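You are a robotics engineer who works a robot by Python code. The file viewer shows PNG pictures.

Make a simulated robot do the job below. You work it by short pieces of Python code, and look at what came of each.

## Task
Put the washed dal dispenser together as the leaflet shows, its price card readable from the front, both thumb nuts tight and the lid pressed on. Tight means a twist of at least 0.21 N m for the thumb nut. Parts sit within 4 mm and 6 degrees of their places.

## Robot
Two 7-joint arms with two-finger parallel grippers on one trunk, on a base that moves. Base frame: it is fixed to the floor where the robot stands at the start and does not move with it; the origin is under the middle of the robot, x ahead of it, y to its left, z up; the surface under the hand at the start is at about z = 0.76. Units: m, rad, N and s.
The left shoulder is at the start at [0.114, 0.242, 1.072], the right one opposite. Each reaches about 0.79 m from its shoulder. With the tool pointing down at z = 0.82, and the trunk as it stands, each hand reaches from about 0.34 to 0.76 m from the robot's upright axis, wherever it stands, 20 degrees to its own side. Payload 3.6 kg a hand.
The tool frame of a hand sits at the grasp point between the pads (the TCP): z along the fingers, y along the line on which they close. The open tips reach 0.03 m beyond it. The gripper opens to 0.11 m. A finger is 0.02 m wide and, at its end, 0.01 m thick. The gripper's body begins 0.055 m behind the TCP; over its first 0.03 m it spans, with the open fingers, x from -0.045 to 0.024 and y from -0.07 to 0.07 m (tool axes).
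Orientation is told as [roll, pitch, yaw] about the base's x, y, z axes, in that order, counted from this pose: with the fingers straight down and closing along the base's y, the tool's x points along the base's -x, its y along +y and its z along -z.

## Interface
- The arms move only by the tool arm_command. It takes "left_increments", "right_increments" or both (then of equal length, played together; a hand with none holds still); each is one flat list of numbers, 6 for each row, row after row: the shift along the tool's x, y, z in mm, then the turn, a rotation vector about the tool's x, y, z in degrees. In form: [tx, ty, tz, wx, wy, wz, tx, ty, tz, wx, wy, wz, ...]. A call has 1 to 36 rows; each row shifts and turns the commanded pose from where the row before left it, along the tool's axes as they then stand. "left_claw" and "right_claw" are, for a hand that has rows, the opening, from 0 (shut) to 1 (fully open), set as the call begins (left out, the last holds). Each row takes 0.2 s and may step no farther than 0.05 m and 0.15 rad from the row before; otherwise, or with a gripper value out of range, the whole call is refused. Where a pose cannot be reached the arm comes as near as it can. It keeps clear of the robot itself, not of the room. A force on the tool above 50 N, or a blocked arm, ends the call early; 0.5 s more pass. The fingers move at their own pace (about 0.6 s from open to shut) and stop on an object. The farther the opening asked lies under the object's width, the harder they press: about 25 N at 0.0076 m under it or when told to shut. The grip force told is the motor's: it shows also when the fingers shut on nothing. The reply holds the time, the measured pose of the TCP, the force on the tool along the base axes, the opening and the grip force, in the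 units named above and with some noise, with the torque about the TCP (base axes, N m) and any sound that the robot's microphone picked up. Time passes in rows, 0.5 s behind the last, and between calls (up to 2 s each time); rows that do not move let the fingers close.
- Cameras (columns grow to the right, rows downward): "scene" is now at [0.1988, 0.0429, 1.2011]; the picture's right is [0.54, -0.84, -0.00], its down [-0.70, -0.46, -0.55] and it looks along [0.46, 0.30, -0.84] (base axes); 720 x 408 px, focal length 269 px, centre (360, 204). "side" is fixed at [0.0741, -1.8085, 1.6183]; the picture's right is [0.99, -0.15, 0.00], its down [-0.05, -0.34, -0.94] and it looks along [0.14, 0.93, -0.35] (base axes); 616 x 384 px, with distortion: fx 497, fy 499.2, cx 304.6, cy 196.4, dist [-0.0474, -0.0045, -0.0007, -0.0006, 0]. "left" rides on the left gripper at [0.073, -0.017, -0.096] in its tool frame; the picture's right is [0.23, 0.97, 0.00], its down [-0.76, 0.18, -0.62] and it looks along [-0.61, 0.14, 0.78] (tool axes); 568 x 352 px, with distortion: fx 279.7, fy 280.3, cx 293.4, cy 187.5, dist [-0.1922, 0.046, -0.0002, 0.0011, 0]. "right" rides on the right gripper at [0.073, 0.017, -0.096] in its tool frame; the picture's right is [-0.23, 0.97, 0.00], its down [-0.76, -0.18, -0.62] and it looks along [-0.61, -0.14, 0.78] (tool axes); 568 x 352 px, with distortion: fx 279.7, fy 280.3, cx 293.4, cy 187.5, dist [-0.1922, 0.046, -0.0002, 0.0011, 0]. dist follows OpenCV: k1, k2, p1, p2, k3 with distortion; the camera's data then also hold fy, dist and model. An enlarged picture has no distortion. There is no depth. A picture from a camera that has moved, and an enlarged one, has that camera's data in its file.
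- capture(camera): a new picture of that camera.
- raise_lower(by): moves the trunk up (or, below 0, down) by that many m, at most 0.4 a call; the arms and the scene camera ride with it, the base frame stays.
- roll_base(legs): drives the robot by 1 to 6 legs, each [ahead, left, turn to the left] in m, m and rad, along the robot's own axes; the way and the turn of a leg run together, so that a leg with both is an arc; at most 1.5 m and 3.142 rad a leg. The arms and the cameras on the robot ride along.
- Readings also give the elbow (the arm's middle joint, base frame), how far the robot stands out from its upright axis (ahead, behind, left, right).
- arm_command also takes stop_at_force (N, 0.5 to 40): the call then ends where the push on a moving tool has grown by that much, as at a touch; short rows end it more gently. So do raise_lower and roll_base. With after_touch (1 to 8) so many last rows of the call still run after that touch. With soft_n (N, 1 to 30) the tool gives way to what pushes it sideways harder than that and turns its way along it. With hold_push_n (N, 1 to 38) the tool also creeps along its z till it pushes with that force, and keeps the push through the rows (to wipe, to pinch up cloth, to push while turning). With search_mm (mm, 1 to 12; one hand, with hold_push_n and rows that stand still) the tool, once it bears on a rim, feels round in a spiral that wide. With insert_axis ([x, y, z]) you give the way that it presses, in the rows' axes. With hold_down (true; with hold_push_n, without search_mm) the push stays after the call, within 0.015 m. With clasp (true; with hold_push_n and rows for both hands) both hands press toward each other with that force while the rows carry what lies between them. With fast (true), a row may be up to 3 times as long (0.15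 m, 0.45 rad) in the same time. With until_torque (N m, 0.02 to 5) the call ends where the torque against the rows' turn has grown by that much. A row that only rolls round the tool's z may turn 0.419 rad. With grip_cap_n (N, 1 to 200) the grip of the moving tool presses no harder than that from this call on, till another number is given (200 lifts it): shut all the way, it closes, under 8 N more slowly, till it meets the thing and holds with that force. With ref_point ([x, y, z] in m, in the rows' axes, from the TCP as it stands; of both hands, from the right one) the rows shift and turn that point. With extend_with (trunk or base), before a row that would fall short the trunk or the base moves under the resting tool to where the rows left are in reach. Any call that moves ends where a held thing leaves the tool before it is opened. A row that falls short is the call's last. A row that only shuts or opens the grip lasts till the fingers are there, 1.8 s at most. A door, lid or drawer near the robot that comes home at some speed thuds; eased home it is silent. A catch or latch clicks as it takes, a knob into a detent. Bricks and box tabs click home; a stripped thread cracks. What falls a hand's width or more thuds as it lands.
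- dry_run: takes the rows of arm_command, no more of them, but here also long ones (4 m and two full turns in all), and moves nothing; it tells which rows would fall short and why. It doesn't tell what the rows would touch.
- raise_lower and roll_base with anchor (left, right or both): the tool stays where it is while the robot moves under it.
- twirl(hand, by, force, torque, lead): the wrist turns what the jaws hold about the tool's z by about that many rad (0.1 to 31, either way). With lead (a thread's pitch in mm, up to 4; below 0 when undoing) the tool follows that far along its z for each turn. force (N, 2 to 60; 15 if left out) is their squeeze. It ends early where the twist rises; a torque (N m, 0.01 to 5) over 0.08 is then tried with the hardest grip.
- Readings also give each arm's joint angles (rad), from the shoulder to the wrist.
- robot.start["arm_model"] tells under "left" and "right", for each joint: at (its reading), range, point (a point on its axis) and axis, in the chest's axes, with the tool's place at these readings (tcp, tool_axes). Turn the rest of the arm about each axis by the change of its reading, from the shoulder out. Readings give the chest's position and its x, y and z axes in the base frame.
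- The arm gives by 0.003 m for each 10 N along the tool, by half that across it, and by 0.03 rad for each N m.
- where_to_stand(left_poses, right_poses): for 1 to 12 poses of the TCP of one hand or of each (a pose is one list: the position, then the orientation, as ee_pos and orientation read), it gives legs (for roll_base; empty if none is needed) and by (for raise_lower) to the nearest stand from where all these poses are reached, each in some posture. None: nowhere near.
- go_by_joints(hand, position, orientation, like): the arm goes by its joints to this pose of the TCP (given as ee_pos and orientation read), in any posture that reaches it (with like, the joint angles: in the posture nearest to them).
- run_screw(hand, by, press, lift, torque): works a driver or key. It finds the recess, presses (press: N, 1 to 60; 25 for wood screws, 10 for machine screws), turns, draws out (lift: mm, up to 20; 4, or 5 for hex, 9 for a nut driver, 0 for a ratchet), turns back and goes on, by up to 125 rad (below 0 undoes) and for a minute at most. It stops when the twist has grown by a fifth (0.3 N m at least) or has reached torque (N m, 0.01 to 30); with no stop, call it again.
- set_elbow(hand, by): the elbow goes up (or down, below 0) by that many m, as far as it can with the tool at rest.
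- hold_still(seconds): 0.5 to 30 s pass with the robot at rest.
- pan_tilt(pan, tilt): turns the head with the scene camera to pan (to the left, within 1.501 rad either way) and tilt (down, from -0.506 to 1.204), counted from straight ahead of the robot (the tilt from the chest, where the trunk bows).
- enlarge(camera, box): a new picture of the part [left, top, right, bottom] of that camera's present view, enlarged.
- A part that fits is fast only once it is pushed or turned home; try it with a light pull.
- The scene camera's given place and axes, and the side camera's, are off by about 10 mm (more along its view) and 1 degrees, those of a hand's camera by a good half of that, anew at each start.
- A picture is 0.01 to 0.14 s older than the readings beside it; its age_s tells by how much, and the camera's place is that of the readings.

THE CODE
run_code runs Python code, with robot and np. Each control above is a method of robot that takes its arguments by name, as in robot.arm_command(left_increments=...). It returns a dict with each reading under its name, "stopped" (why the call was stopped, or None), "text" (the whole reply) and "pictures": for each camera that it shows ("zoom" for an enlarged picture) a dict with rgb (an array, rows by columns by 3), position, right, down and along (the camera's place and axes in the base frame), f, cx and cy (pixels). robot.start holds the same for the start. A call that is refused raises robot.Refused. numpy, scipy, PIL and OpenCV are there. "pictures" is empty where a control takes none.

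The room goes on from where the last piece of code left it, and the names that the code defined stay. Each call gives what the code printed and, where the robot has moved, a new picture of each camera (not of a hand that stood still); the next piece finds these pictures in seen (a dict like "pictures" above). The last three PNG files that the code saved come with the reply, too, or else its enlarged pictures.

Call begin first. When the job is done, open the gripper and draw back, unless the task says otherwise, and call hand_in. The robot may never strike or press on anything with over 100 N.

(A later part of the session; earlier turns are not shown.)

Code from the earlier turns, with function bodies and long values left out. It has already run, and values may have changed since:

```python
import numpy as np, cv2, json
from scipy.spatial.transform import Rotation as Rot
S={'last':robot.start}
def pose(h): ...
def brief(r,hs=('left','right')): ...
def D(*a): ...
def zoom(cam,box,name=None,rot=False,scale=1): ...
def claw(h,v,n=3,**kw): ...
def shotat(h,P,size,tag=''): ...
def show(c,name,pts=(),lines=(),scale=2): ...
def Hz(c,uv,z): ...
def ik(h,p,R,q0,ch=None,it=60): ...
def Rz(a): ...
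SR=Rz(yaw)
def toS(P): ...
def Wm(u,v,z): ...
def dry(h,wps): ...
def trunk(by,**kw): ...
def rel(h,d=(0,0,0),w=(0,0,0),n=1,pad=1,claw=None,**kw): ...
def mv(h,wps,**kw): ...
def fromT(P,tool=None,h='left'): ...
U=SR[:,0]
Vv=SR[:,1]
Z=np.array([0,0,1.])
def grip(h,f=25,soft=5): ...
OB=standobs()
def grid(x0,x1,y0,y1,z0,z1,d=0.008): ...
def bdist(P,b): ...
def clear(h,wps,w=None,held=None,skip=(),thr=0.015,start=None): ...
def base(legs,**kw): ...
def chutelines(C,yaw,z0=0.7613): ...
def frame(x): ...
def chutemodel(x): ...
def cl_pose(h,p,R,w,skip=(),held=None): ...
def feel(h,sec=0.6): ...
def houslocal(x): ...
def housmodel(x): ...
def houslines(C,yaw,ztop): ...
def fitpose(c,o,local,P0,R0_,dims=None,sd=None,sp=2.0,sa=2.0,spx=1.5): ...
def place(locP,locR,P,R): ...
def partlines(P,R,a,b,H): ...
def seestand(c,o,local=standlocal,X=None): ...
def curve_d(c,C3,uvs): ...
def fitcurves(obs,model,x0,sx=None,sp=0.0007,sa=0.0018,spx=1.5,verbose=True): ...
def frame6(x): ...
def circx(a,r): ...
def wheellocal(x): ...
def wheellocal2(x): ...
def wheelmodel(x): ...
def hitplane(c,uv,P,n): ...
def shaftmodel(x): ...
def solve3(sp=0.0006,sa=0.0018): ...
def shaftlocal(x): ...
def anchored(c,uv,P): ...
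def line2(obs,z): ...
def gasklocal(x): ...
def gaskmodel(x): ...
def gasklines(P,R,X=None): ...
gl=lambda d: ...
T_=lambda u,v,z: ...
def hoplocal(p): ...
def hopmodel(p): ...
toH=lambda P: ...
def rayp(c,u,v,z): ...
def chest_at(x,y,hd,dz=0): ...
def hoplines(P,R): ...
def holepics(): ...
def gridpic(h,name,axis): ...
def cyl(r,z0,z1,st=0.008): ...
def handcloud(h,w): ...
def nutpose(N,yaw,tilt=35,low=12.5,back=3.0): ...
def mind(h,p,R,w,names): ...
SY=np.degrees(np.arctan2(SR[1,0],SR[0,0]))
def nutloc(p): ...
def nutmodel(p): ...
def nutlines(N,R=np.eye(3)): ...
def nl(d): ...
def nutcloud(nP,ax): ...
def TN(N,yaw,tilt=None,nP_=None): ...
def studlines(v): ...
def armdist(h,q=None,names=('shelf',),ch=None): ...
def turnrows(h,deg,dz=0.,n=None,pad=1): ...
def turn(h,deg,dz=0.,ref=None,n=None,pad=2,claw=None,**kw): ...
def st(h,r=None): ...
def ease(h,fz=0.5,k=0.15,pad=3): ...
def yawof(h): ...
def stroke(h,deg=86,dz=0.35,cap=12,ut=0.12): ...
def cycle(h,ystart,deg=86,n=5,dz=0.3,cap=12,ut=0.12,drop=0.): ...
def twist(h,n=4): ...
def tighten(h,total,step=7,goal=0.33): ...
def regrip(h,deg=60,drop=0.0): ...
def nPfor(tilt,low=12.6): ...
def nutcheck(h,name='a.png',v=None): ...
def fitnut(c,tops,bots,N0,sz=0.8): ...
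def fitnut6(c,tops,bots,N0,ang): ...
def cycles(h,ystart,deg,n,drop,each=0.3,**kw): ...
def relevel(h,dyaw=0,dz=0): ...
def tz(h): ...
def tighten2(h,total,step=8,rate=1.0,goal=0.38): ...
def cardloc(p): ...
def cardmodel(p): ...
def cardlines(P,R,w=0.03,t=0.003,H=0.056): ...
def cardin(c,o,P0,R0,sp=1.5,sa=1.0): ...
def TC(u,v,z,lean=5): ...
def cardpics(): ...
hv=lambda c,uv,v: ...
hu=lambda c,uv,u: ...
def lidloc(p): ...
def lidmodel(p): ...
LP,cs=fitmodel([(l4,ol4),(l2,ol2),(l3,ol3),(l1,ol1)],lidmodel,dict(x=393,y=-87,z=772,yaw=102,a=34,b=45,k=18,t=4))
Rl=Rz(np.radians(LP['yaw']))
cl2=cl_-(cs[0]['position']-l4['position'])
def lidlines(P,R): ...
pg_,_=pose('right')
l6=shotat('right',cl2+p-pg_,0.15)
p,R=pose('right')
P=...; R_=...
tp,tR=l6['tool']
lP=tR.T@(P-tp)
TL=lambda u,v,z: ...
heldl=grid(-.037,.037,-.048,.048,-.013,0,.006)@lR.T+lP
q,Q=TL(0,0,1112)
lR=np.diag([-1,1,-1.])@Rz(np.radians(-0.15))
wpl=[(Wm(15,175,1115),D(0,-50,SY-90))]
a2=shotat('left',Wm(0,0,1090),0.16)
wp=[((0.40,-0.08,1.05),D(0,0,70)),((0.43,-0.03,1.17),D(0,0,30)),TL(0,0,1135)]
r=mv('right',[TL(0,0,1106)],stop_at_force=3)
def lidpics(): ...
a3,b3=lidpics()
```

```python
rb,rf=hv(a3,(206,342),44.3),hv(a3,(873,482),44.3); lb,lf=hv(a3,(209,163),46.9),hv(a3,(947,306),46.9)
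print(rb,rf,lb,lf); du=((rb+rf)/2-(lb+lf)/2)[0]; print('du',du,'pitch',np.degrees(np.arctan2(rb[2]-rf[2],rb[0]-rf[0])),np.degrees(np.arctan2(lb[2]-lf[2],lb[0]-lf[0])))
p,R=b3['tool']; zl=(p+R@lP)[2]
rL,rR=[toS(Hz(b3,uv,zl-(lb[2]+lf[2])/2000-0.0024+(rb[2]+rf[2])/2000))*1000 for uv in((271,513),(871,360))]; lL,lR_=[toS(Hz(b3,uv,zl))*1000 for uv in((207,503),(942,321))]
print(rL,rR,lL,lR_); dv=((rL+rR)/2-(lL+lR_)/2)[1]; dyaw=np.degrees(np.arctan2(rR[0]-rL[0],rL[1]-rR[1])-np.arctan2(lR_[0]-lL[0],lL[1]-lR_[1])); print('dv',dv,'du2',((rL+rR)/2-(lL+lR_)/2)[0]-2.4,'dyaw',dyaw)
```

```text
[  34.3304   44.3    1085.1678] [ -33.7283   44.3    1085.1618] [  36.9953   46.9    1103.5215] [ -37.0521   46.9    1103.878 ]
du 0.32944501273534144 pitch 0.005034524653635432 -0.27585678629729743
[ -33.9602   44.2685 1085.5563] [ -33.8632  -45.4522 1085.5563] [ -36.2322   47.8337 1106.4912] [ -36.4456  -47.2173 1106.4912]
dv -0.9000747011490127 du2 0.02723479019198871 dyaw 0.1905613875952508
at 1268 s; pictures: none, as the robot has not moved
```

```python
r=rel('right',0.25*U-0.9*Vv-3*Z,(0,0,0.2),n=3,pad=1,stop_at_force=2.5)
r=rel('right',-14*Z,n=14,pad=3,stop_at_force=4); print(toS(fromT(lP,h='right'))*1000,r['stopped'],r['right_force']); print(feel('right'))
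print([k for k in r if 'sound' in k or 'mic' in k], [l for l in r['text'].split('\n') if 'sound' in l or 'click' in l])
a3,b3=lidpics()
```

```text
[   1.2035   -0.573  1091.1911] stopped in row 15 (right hand): the force on the tool changed by as much as was asked; the commanded pose now lies on the row's line, as far along as the tool got [-0.2, -0.1, 0.9]
[-0.29 -0.47  0.51]
[] []
at 1273 s; pictures: scene, right, side, a.png, b.png
```

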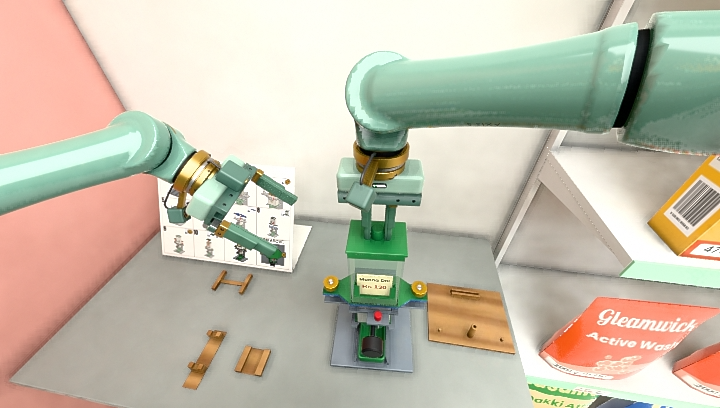

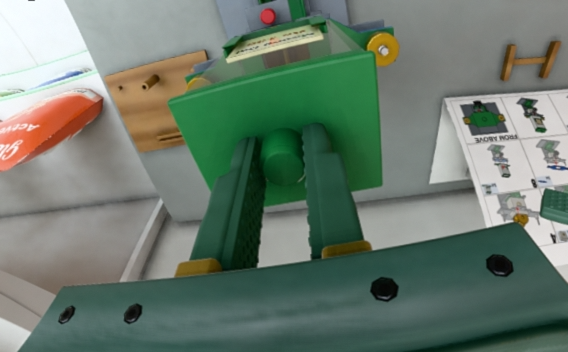

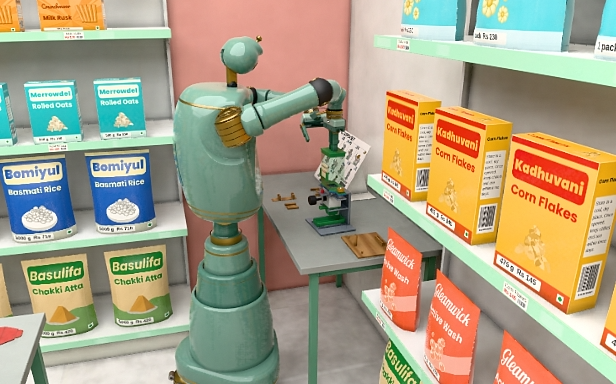

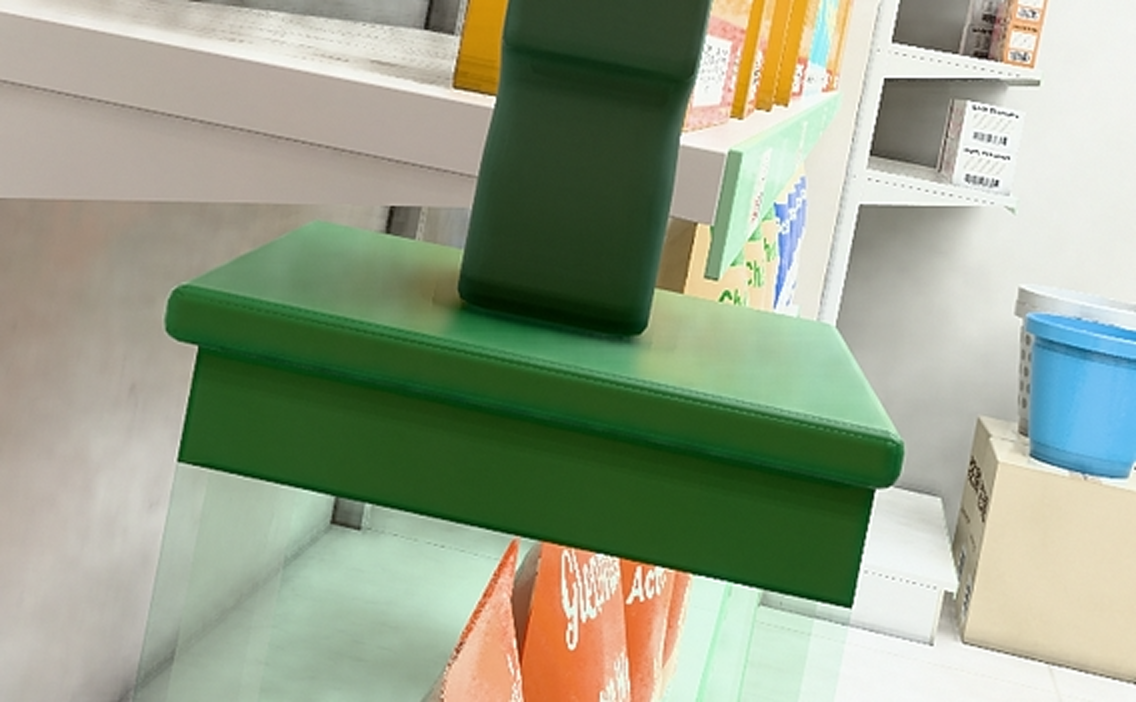

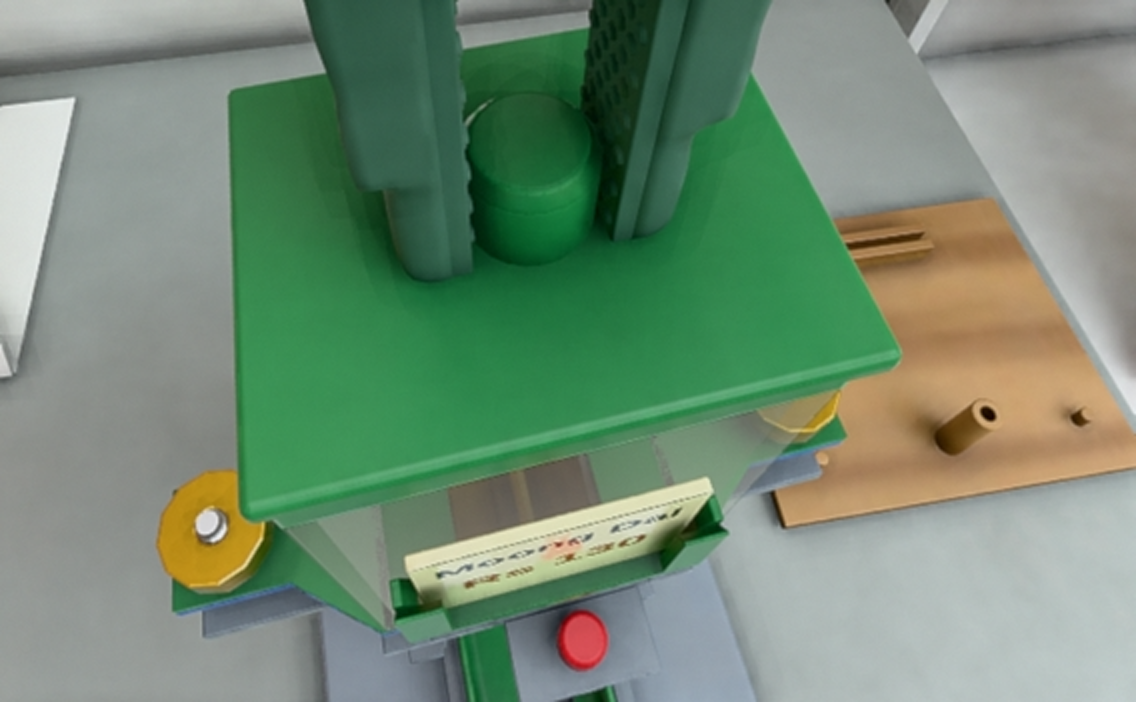

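```python
known=set(S['last'].keys())
def extra(r): return {k:r[k] for k in r if k not in known and 'mean' not in k}
for i in range(8):
    r=rel('right',-1.0*Z,n=3,pad=3,stop_at_force=15); F=r.get('right_mean force',r['right_force'])
    print(np.round(toS(fromT(lP,h='right'))*1000,1),F,r['stopped'],extra(r),[l for l in r['text'].split('\n') if any(w in l for w in('sound','click','heard','micro'))])
    if F[2]>22: break
a3,b3=lidpics()
```

```text
[   1.2   -0.6 1091.2] [-0.49, -0.22, 0.96] None {"right joints allow a turn about the tool's z of": [1.745, -5.236]} []
[   0.7   -0.7 1091.2] [1.0, 1.97, 3.5] None {"right joints allow a turn about the tool's z of": [1.745, -5.236]} []
[   0.8    0.4 1090.9] [1.78, 0.13, 7.79] None {"right joints allow a turn about the tool's z of": [1.745, -5.236]} []
[   0.9    0.4 1090.9] [-0.7, -0.8, 7.91] None {"right joints allow a turn about the tool's z of": [1.745, -5.236]} []
[   0.9    0.5 1090.8] [-0.73, -0.96, 10.39] None {"right joints allow a turn about the tool's z of": [1.745, -5.236]} []
[   1.1    0.6 1090.8] [-0.38, -0.72, 12.5] None {"right joints allow a turn about the tool's z of": [1.745, -5.236]} []
[   0.9    0.7 1090.9] [1.65, 0.35, 14.91] None {"right joints allow a turn about the tool's z of": [1.745, -5.236], 'heard': 'snap'} ['heard: snap']
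[   0.9    0.6 1090.9] [1.39, 2.04, 16.9] None {"right joints allow a turn about the tool's z of": [1.745, -5.236]} []
at 1284 s; pictures: scene, side, a.png, b.png
```

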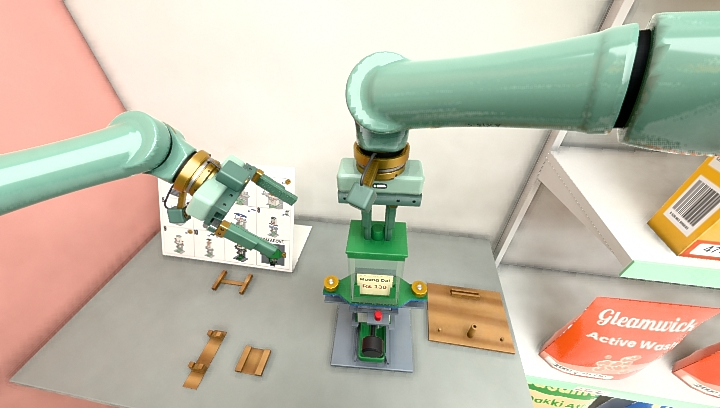

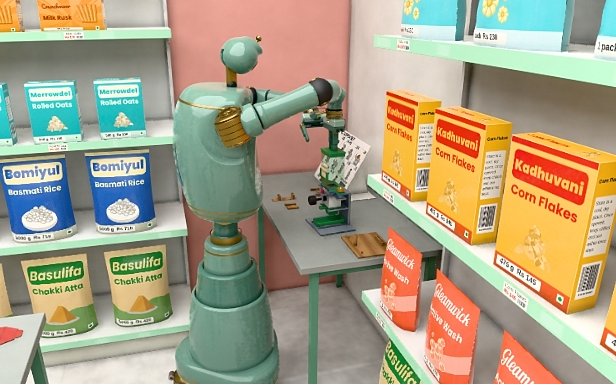

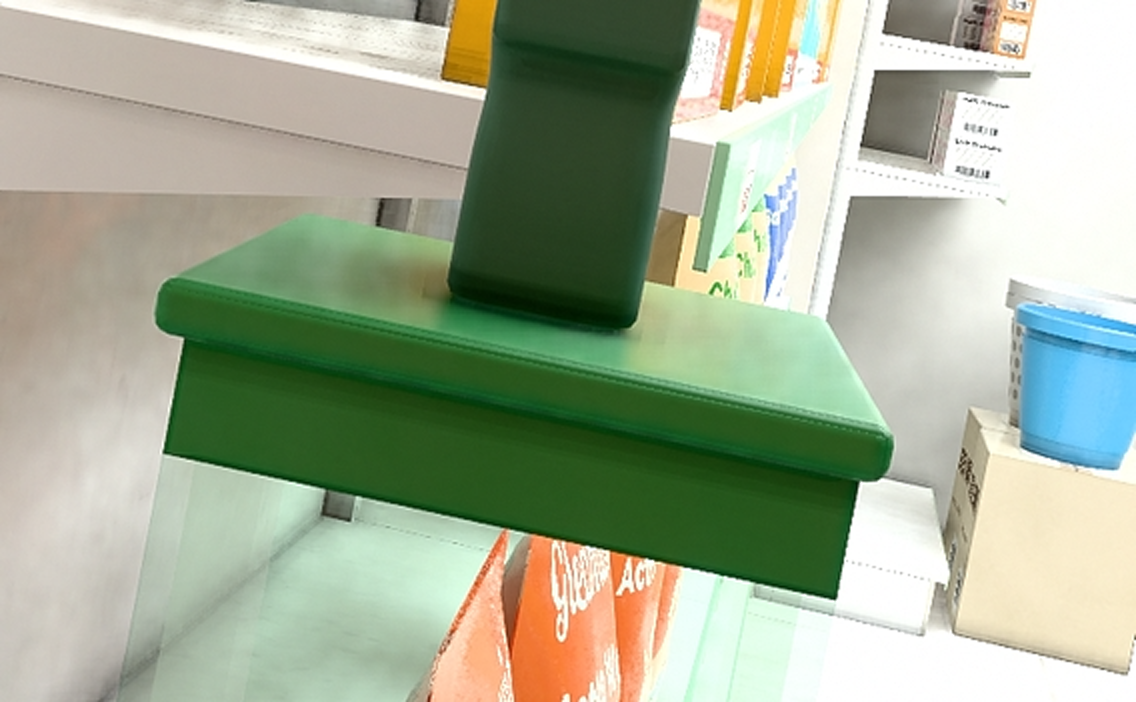

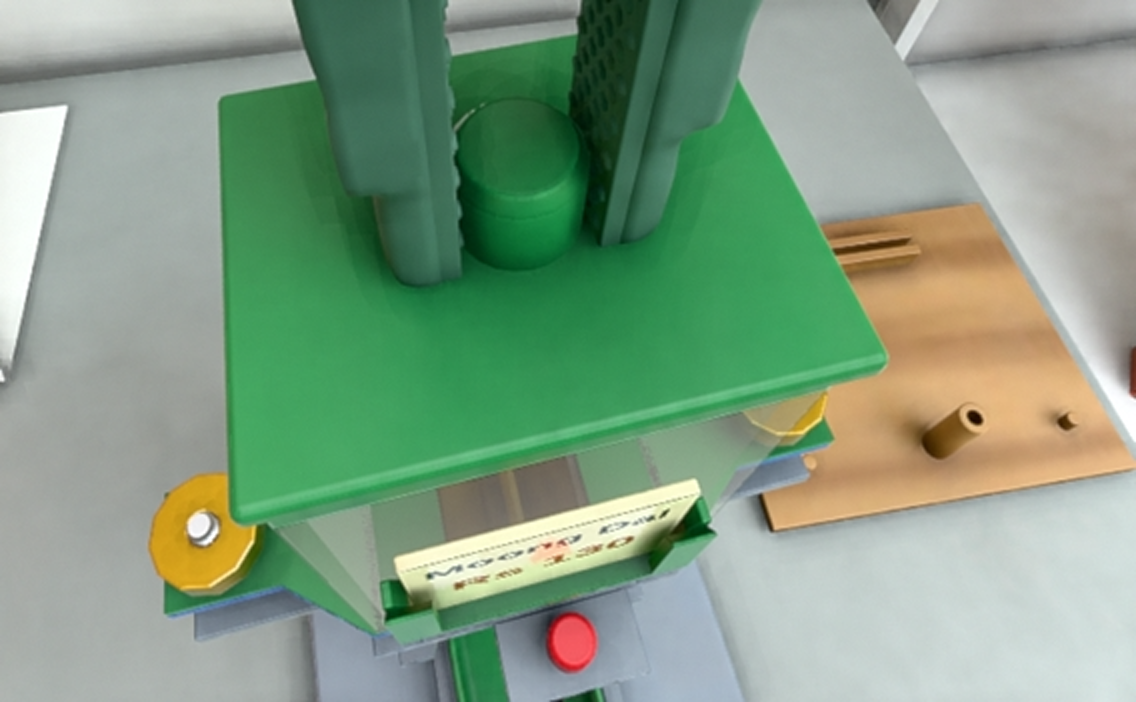

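```python
r=robot.hold_still(seconds=0.6)
print(r['text'])
import inspect
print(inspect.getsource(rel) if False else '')
print(pose('right'))
```

```text
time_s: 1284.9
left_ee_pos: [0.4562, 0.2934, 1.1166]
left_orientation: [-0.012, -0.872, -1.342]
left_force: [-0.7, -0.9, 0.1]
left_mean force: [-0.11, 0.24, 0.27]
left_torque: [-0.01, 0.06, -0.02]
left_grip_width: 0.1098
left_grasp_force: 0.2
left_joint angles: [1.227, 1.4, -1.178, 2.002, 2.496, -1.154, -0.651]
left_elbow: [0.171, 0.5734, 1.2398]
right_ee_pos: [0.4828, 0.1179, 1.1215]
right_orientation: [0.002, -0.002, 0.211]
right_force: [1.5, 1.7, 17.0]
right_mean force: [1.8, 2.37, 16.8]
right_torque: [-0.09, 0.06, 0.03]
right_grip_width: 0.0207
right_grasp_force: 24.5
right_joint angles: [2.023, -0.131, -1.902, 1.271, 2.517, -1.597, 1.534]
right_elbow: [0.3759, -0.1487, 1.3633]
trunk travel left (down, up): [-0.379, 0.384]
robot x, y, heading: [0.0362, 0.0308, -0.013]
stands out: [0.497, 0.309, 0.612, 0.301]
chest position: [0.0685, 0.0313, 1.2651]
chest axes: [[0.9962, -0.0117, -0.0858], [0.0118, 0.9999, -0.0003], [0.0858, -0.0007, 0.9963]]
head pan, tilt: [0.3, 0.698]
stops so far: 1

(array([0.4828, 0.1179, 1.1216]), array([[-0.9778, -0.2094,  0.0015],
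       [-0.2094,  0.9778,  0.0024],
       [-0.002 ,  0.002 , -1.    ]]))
at 1285 s; pictures: scene, side
```

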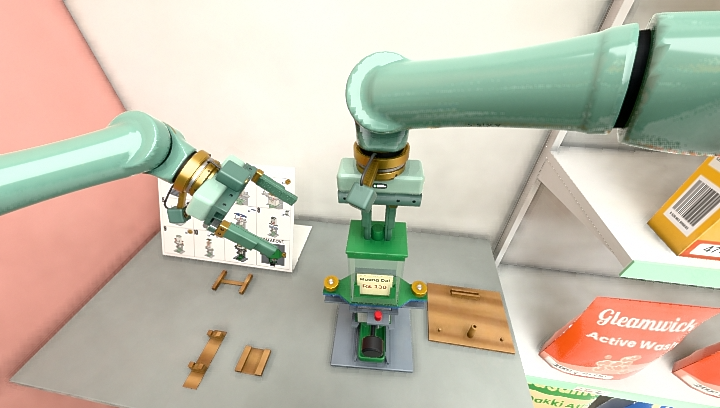

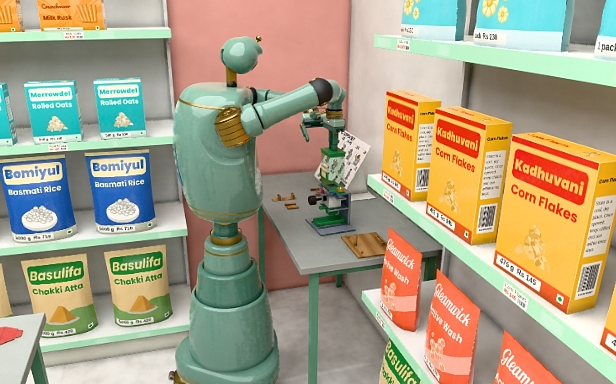

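```python
import inspect
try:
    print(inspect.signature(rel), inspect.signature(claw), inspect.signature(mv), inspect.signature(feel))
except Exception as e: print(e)
for k in range(9):
    r=robot.arm_command(right_increments=[0,0,-0.8,0,0,0]+[0]*18)
    f=r.get('right_mean force', r['right_force'])
    print(k, r['right_ee_pos'], f, r['right_grip_width'], r['stopped'], [l for l in r['text'].split('\n') if 'sound' in l.lower() or 'heard' in l.lower()])
    if f[2]<-2.0: break
```

```text
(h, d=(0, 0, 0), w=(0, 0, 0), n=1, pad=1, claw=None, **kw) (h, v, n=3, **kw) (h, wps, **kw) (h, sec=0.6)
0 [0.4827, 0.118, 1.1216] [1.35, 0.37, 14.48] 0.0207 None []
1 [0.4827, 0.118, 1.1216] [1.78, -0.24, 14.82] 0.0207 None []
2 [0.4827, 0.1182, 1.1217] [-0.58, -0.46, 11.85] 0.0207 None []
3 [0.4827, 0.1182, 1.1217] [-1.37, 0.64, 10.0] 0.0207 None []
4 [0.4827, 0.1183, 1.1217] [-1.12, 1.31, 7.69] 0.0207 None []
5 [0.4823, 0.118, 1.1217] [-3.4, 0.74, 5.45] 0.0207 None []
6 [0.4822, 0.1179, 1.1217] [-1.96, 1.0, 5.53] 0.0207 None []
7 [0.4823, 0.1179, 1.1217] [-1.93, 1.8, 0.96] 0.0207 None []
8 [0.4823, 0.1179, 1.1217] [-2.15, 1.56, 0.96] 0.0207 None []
at 1293 s; pictures: scene, side
```

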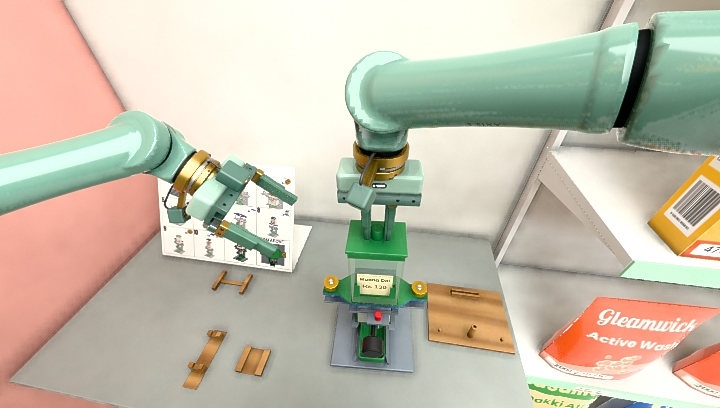

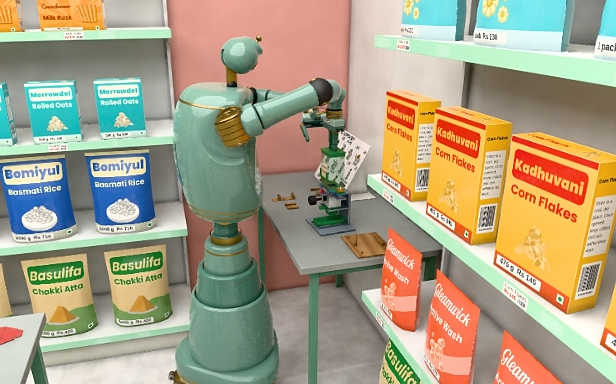

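```python
for k in range(5):
    r=robot.arm_command(right_increments=[0,0,-0.6,0,0,0]+[0]*24)
    f=r.get('right_mean force', r['right_force'])
    print(k, r['right_ee_pos'], f, r['right_grip_width'], r['stopped'], [l for l in r['text'].split('\n') if 'sound' in l.lower() or 'heard' in l.lower()])
    if f[2]<-2.5: break
print(r['text'])
```

```text
0 [0.4823, 0.1179, 1.1217] [-1.65, 1.98, 1.45] 0.0207 None []
1 [0.4823, 0.1179, 1.1217] [-2.31, 1.86, -3.55] 0.0207 None []
time_s: 1295.2
left_ee_pos: [0.4564, 0.2925, 1.1156]
left_orientation: [-0.013, -0.872, -1.343]
left_force: [-0.4, 0.0, -0.4]
left_mean force: [0.3, -0.11, 0.07]
left_torque: [-0.02, -0.01, 0.02]
left_grip_width: 0.1098
left_grasp_force: 0.1
left_joint angles: [1.227, 1.401, -1.178, 2.002, 2.496, -1.154, -0.651]
left_elbow: [0.171, 0.5734, 1.2398]
right_ee_pos: [0.4823, 0.1179, 1.1217]
right_orientation: [0.002, 0.001, 0.216]
right_force: [-1.9, 2.4, -3.4]
right_mean force: [-2.31, 1.86, -3.55]
right_torque: [0.06, -0.05, -0.01]
right_grip_width: 0.0207
right_grasp_force: 24.5
right_joint angles: [2.025, -0.133, -1.901, 1.271, 2.52, -1.602, 1.536]
right_elbow: [0.3741, -0.1491, 1.3678]
right joints allow a turn about the tool's z of: [1.745, -5.236]
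trunk travel left (down, up): [-0.379, 0.384]
robot x, y, heading: [0.0362, 0.0308, -0.013]
stands out: [0.498, 0.309, 0.613, 0.301]
chest position: [0.0687, 0.0308, 1.2653]
chest axes: [[0.9962, -0.0117, -0.0865], [0.0117, 0.9999, -0.0005], [0.0865, -0.0005, 0.9963]]
head pan, tilt: [0.3, 0.698]
stops so far: 1
at 1295 s; pictures: scene, side
```

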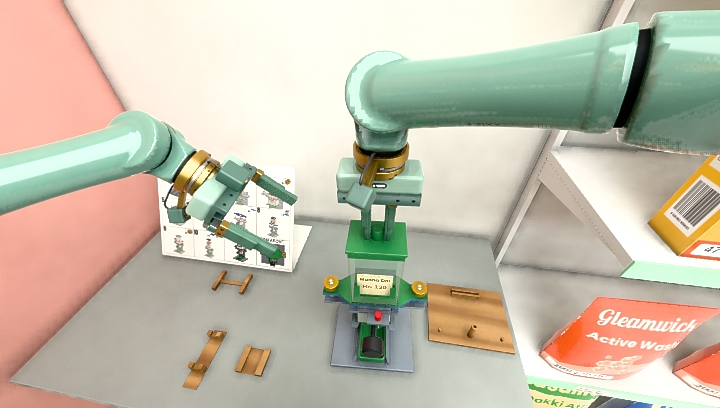

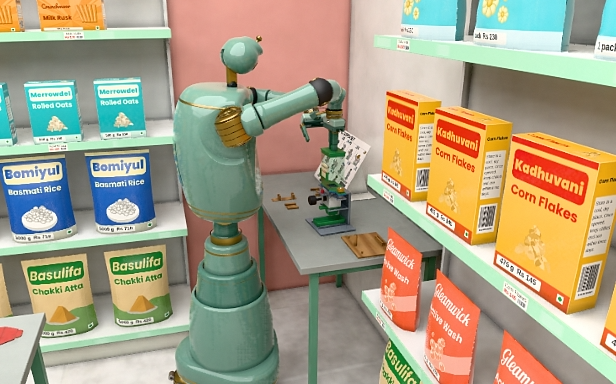

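```python
r=robot.arm_command(right_increments=[0,0,1.0,0,0,0]+[0]*18)
print(r['right_ee_pos'], r.get('right_mean force'))
r=robot.arm_command(right_increments=[0]*24,right_claw=0.5)
print(r['right_ee_pos'], r.get('right_mean force'), r['right_grip_width'])
rows=[0,0,-10,0,0,0]*5+[0]*6
print(robot.dry_run(right_increments=rows)['text'])
r=robot.arm_command(right_increments=rows, stop_at_force=10)
print(r['text'])
```

```text
[0.4823, 0.1179, 1.1217] [-2.09, 2.27, -1.19]
[0.4826, 0.1181, 1.1224] [-0.46, 0.31, 0.91] 0.0547
every row is in reach
time_s: 1299.9
left_ee_pos: [0.4558, 0.2925, 1.1158]
left_orientation: [-0.015, -0.872, -1.341]
left_force: [0.0, -0.2, -0.7]
left_torque: [0.02, 0.01, 0.06]
left_grip_width: 0.1098
left_grasp_force: 0.1
left_joint angles: [1.225, 1.4, -1.18, 2.002, 2.494, -1.152, -0.654]
left_elbow: [0.171, 0.5734, 1.2398]
right_ee_pos: [0.4831, 0.1167, 1.1714]
right_orientation: [0.003, 0.002, 0.215]
right_force: [-0.4, 0.7, -0.2]
right_torque: [-0.02, -0.01, 0.05]
right_grip_width: 0.0547
right_grasp_force: 0.1
right_joint angles: [2.066, -0.122, -1.805, 1.222, 2.599, -1.761, 1.587]
right_elbow: [0.371, -0.1498, 1.3833]
right joints allow a turn about the tool's z of: [1.571, -5.236]
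trunk travel left (down, up): [-0.379, 0.384]
robot x, y, heading: [0.0362, 0.0308, -0.013]
stands out: [0.499, 0.309, 0.612, 0.301]
chest position: [0.069, 0.0298, 1.2659]
chest axes: [[0.9962, -0.0117, -0.0862], [0.0118, 0.9999, -0.0002], [0.0862, -0.0008, 0.9963]]
head pan, tilt: [0.3, 0.698]
stops so far: 1
at 1300 s; pictures: scene, right, side
```

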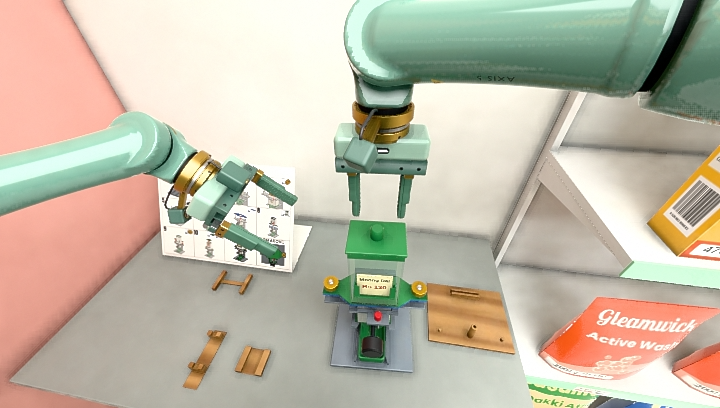

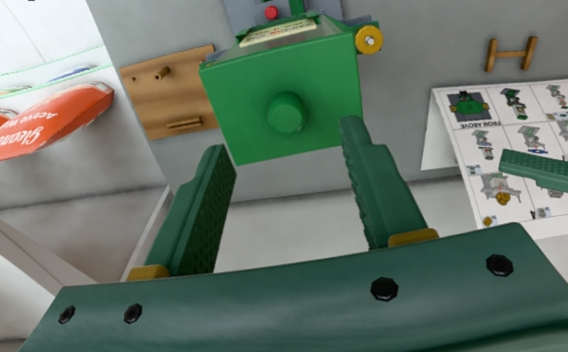

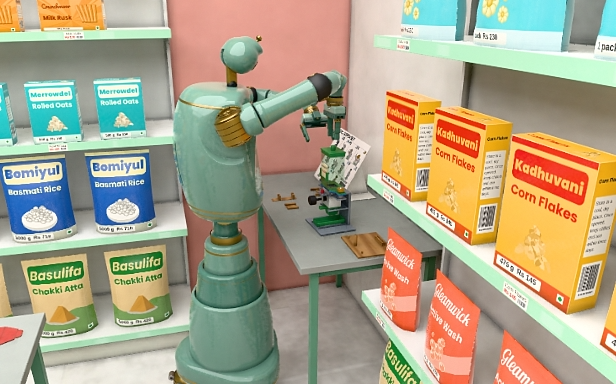

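```python
from PIL import Image
def sv(cam,box,name,s=2):
    r=robot.enlarge(camera=cam,box=box)
    im=Image.fromarray(np.asarray(r['pictures']['zoom']['rgb']).astype('uint8'))
    print(im.size)
    im=im.resize((int(im.size[0]*s),int(im.size[1]*s)),Image.LANCZOS)
    im.save(name)
sv('scene',[300,210,450,385],'f1.png')
sv('side',[295,135,365,235],'f2.png')
r=robot.capture(camera='left')
Image.fromarray(np.asarray(r['pictures']['left']['rgb']).astype('uint8')).resize((1136,704),Image.LANCZOS).save('f3.png')
```

```text
(720, 408)
(616, 385)
at 1300 s; pictures: f1.png, f2.png, f3.png
```

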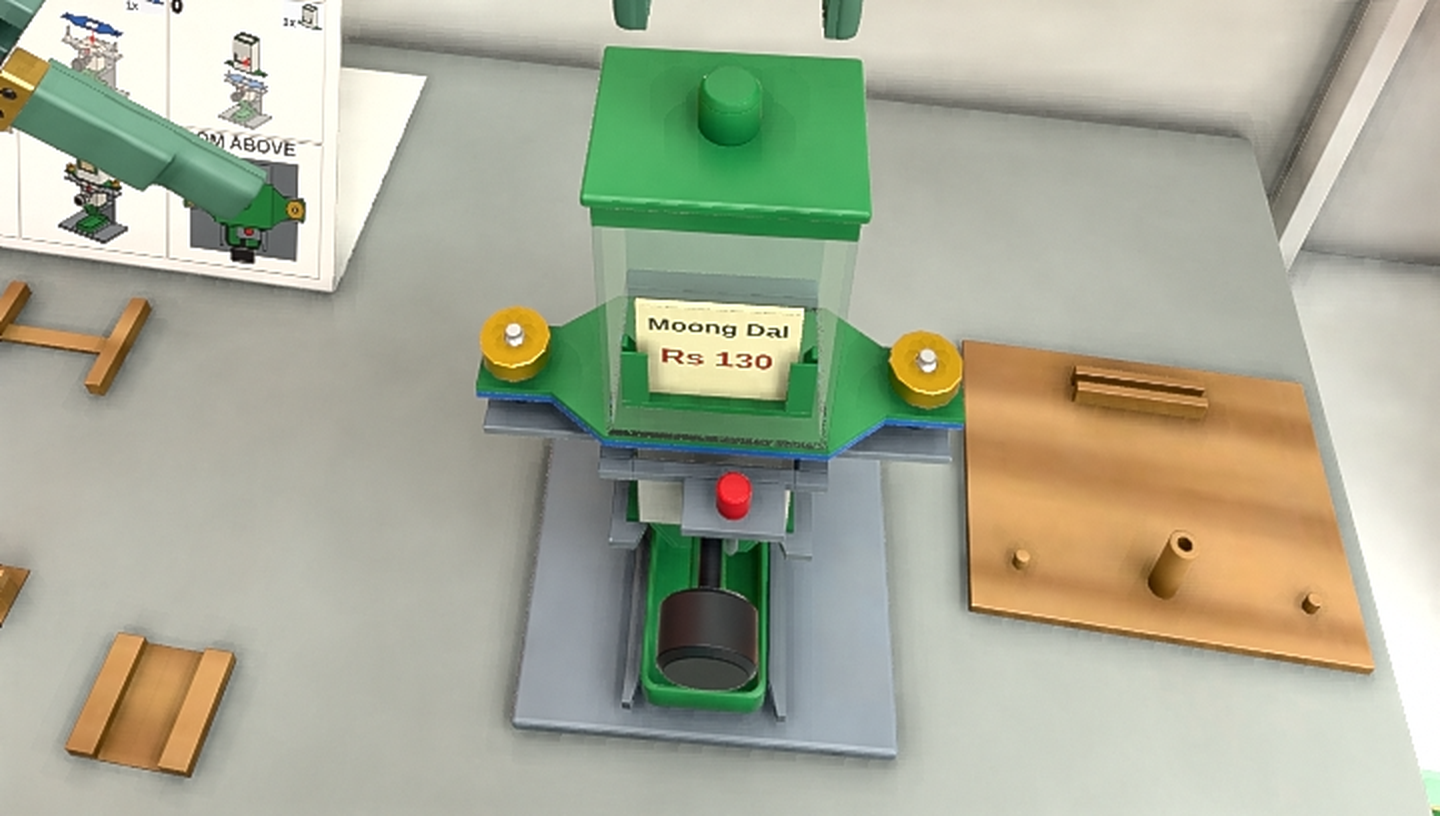

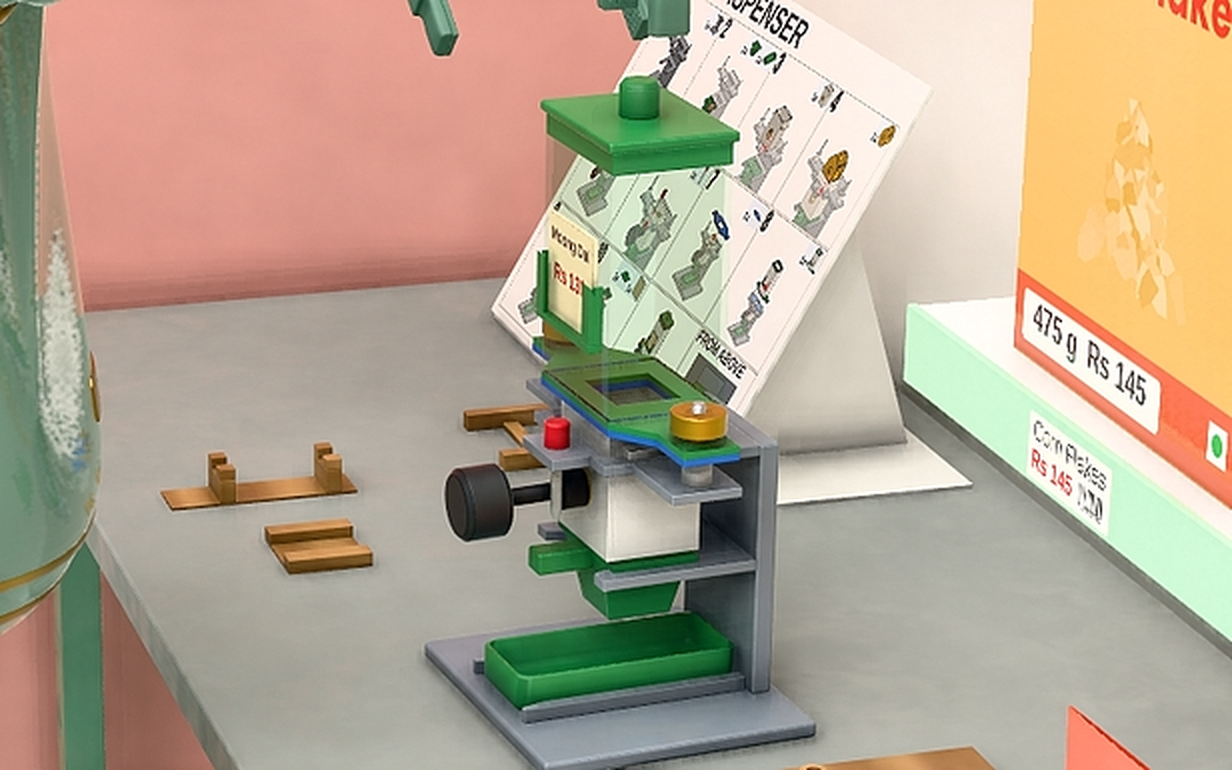

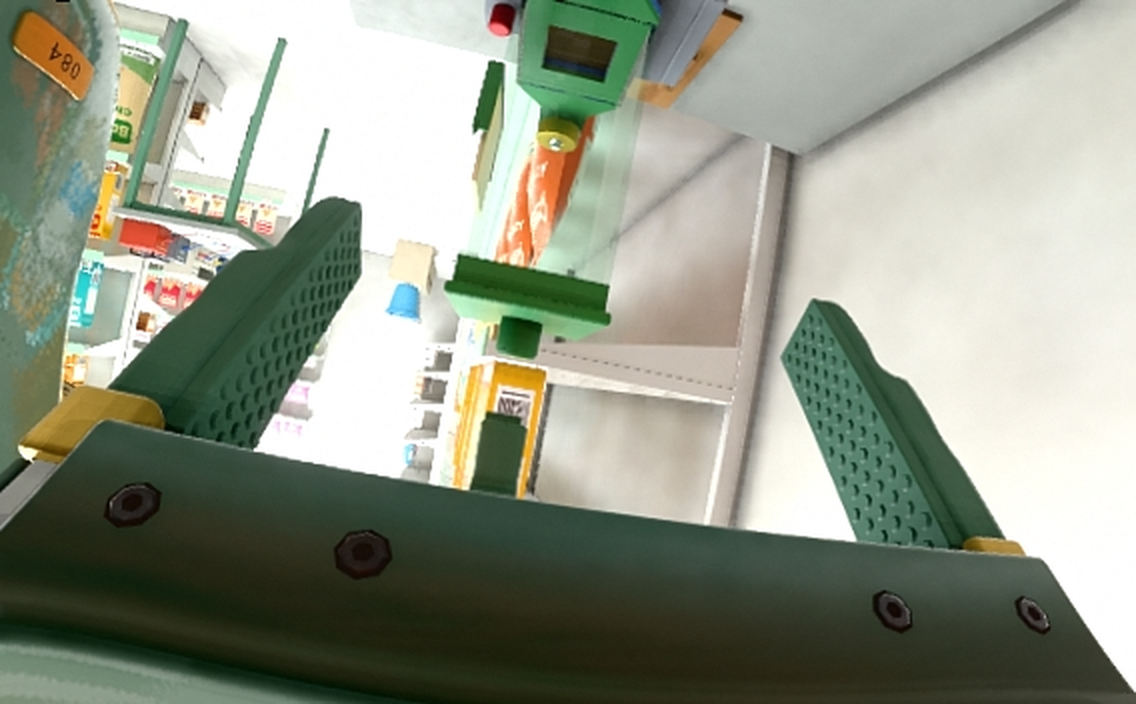

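```python
pr,Rr=pose('right'); pl,Rl=pose('left')
wr=[(np.array([0.44,0.02,1.175]),Rr),(np.array([0.40,-0.15,1.175]),D(0,0,0))]
wl=[(np.array([0.40,0.37,1.16]),Rl)]
print(dry('right',wr)); print(dry('left',wl))
try:
    print(clear('right',wr)); print(clear('left',wl))
except Exception as e: print('clear',e)
```

```text
every row is in reach
True
every row is in reach
True
close: {'fing-hopper': (6, 0, 0.0)}
0.005536420127706568
close: {}
1
at 1300 s; pictures: scene, side
```

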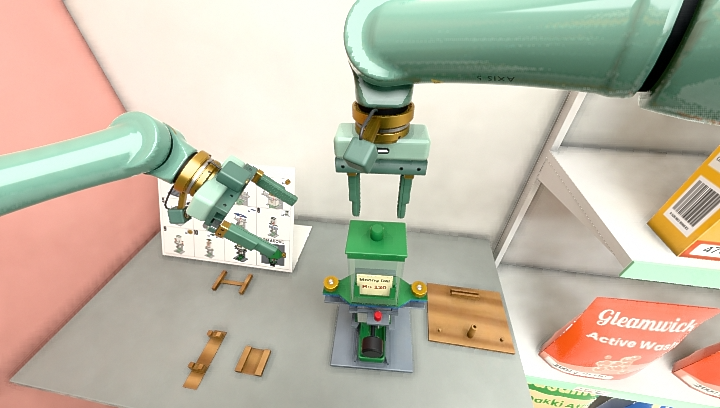

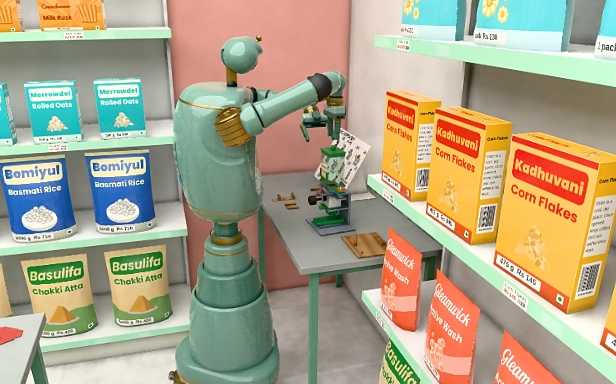

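```python
pr,Rr=pose('right'); pl,Rl=pose('left')
wr=[(pr+np.array([0,0,0.02]),Rr),(np.array([0.44,0.02,1.19]),Rr),(np.array([0.40,-0.15,1.175]),D(0,0,0))]
ok=dry('right',wr)
if ok:
    r=mv('right',wr,stop_at_force=12)
    print(r['stopped'], r['right_ee_pos'], r['right_force'], r['right_elbow'])
    r=mv('left',[(np.array([0.40,0.37,1.16]),Rl)],stop_at_force=12)
    print(r['stopped'], r['left_ee_pos'], r['left_force'], r['left_elbow'])
    r=robot.arm_command(right_increments=[0]*24,right_claw=1.0)
    print(r['text'])
```

```text
every row is in reach
right pos [ 0.4029 -0.1506  1.2272] ori [0.2 0.4 0.5] F [0.4, -0.1, 0.4] T [-0.02, 0.02, 0.0] w 0.0547 g 0.0
   right joints allow a turn about the tool's z of: [1.745, -5.236] | stops so far: 1 t= 1313.0
   err [ 2.9 -0.6 52.2] [0.17 0.4  0.46] q [2.377, 0.761, -1.892, 2.07, 2.691, -1.829, 1.765]
None [0.4029, -0.1506, 1.2272] [0.4, -0.1, 0.4] [0.2695, -0.4112, 1.4179]
left pos [0.3994 0.3695 1.1601] ori [ -0.7 -50.  -77. ] F [0.1, 0.5, -0.2] T [-0.05, 0.01, 0.0] w 0.1098 g 0.0
   left joints allow a turn about the tool's z of: [2.269, -3.84] | stops so far: 1 t= 1317.6
   err [-0.6 -0.5  0.1] [-0.01  0.04 -0.16] q [1.229, 1.698, -1.126, 2.032, 2.798, -1.349, -0.794]
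None [0.3994, 0.3695, 1.1601] [0.1, 0.5, -0.2] [0.0868, 0.5832, 1.2857]
time_s: 1318.8
left_ee_pos: [0.3998, 0.3696, 1.1606]
left_orientation: [-0.015, -0.872, -1.343]
left_force: [0.7, 0.1, 0.0]
left_mean force: [0.12, 0.04, 0.11]
left_torque: [0.0, 0.01, 0.01]
left_grip_width: 0.1098
left_grasp_force: 0.0
left_joint angles: [1.23, 1.696, -1.124, 2.03, 2.8, -1.354, -0.792]
left_elbow: [0.0868, 0.5832, 1.2857]
right_ee_pos: [0.4009, -0.1503, 1.2265]
right_orientation: [0.002, 0.007, 0.004]
right_force: [1.0, -0.5, -0.4]
right_mean force: [-0.16, -0.03, 0.05]
right_torque: [-0.02, -0.03, -0.02]
right_grip_width: 0.1099
right_grasp_force: 0.1
right_joint angles: [2.377, 0.761, -1.894, 2.072, 2.69, -1.827, 1.768]
right_elbow: [0.272, -0.4092, 1.4197]
right joints allow a turn about the tool's z of: [1.745, -5.236]
trunk travel left (down, up): [-0.379, 0.384]
robot x, y, heading: [0.0362, 0.0308, -0.013]
stands out: [0.427, 0.309, 0.617, 0.507]
chest position: [0.0687, 0.0297, 1.2659]
chest axes: [[0.9962, -0.0117, -0.086], [0.0118, 0.9999, -0.0001], [0.086, -0.0009, 0.9963]]
head pan, tilt: [0.3, 0.698]
stops so far: 1
at 1319 s; pictures: scene, right, left, side
```

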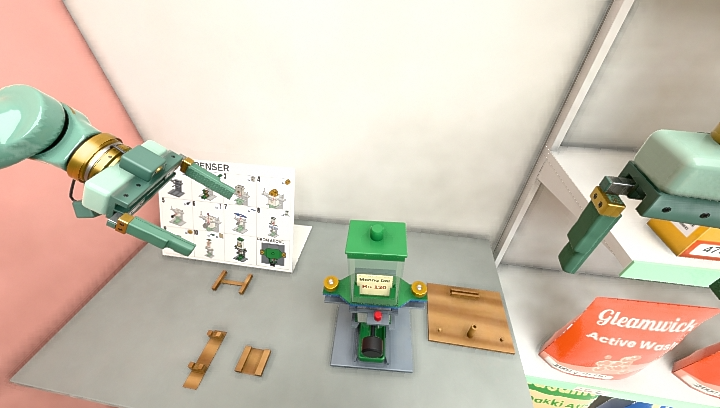

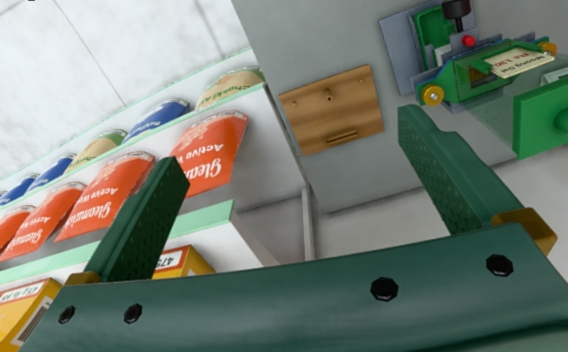

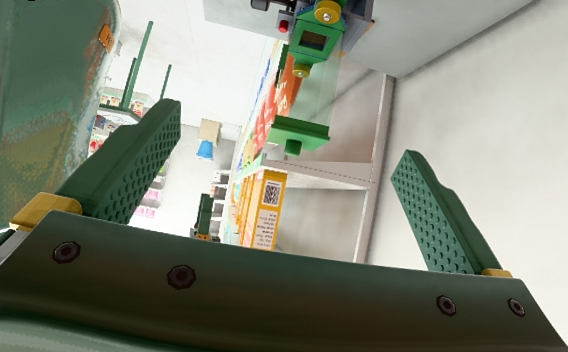

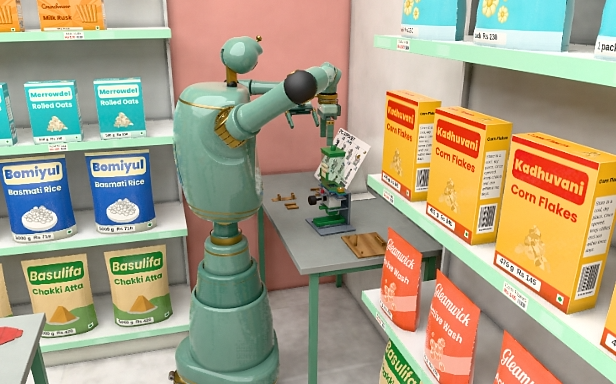

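```python
sv('scene',[160,160,300,275],'g1.png')
sv('scene',[315,270,435,375],'g2.png')
sv('side',[300,140,360,235],'g3.png')
```

```text
(720, 408)
(720, 408)
(616, 385)
at 1319 s; pictures: g1.png, g2.png, g3.png
```

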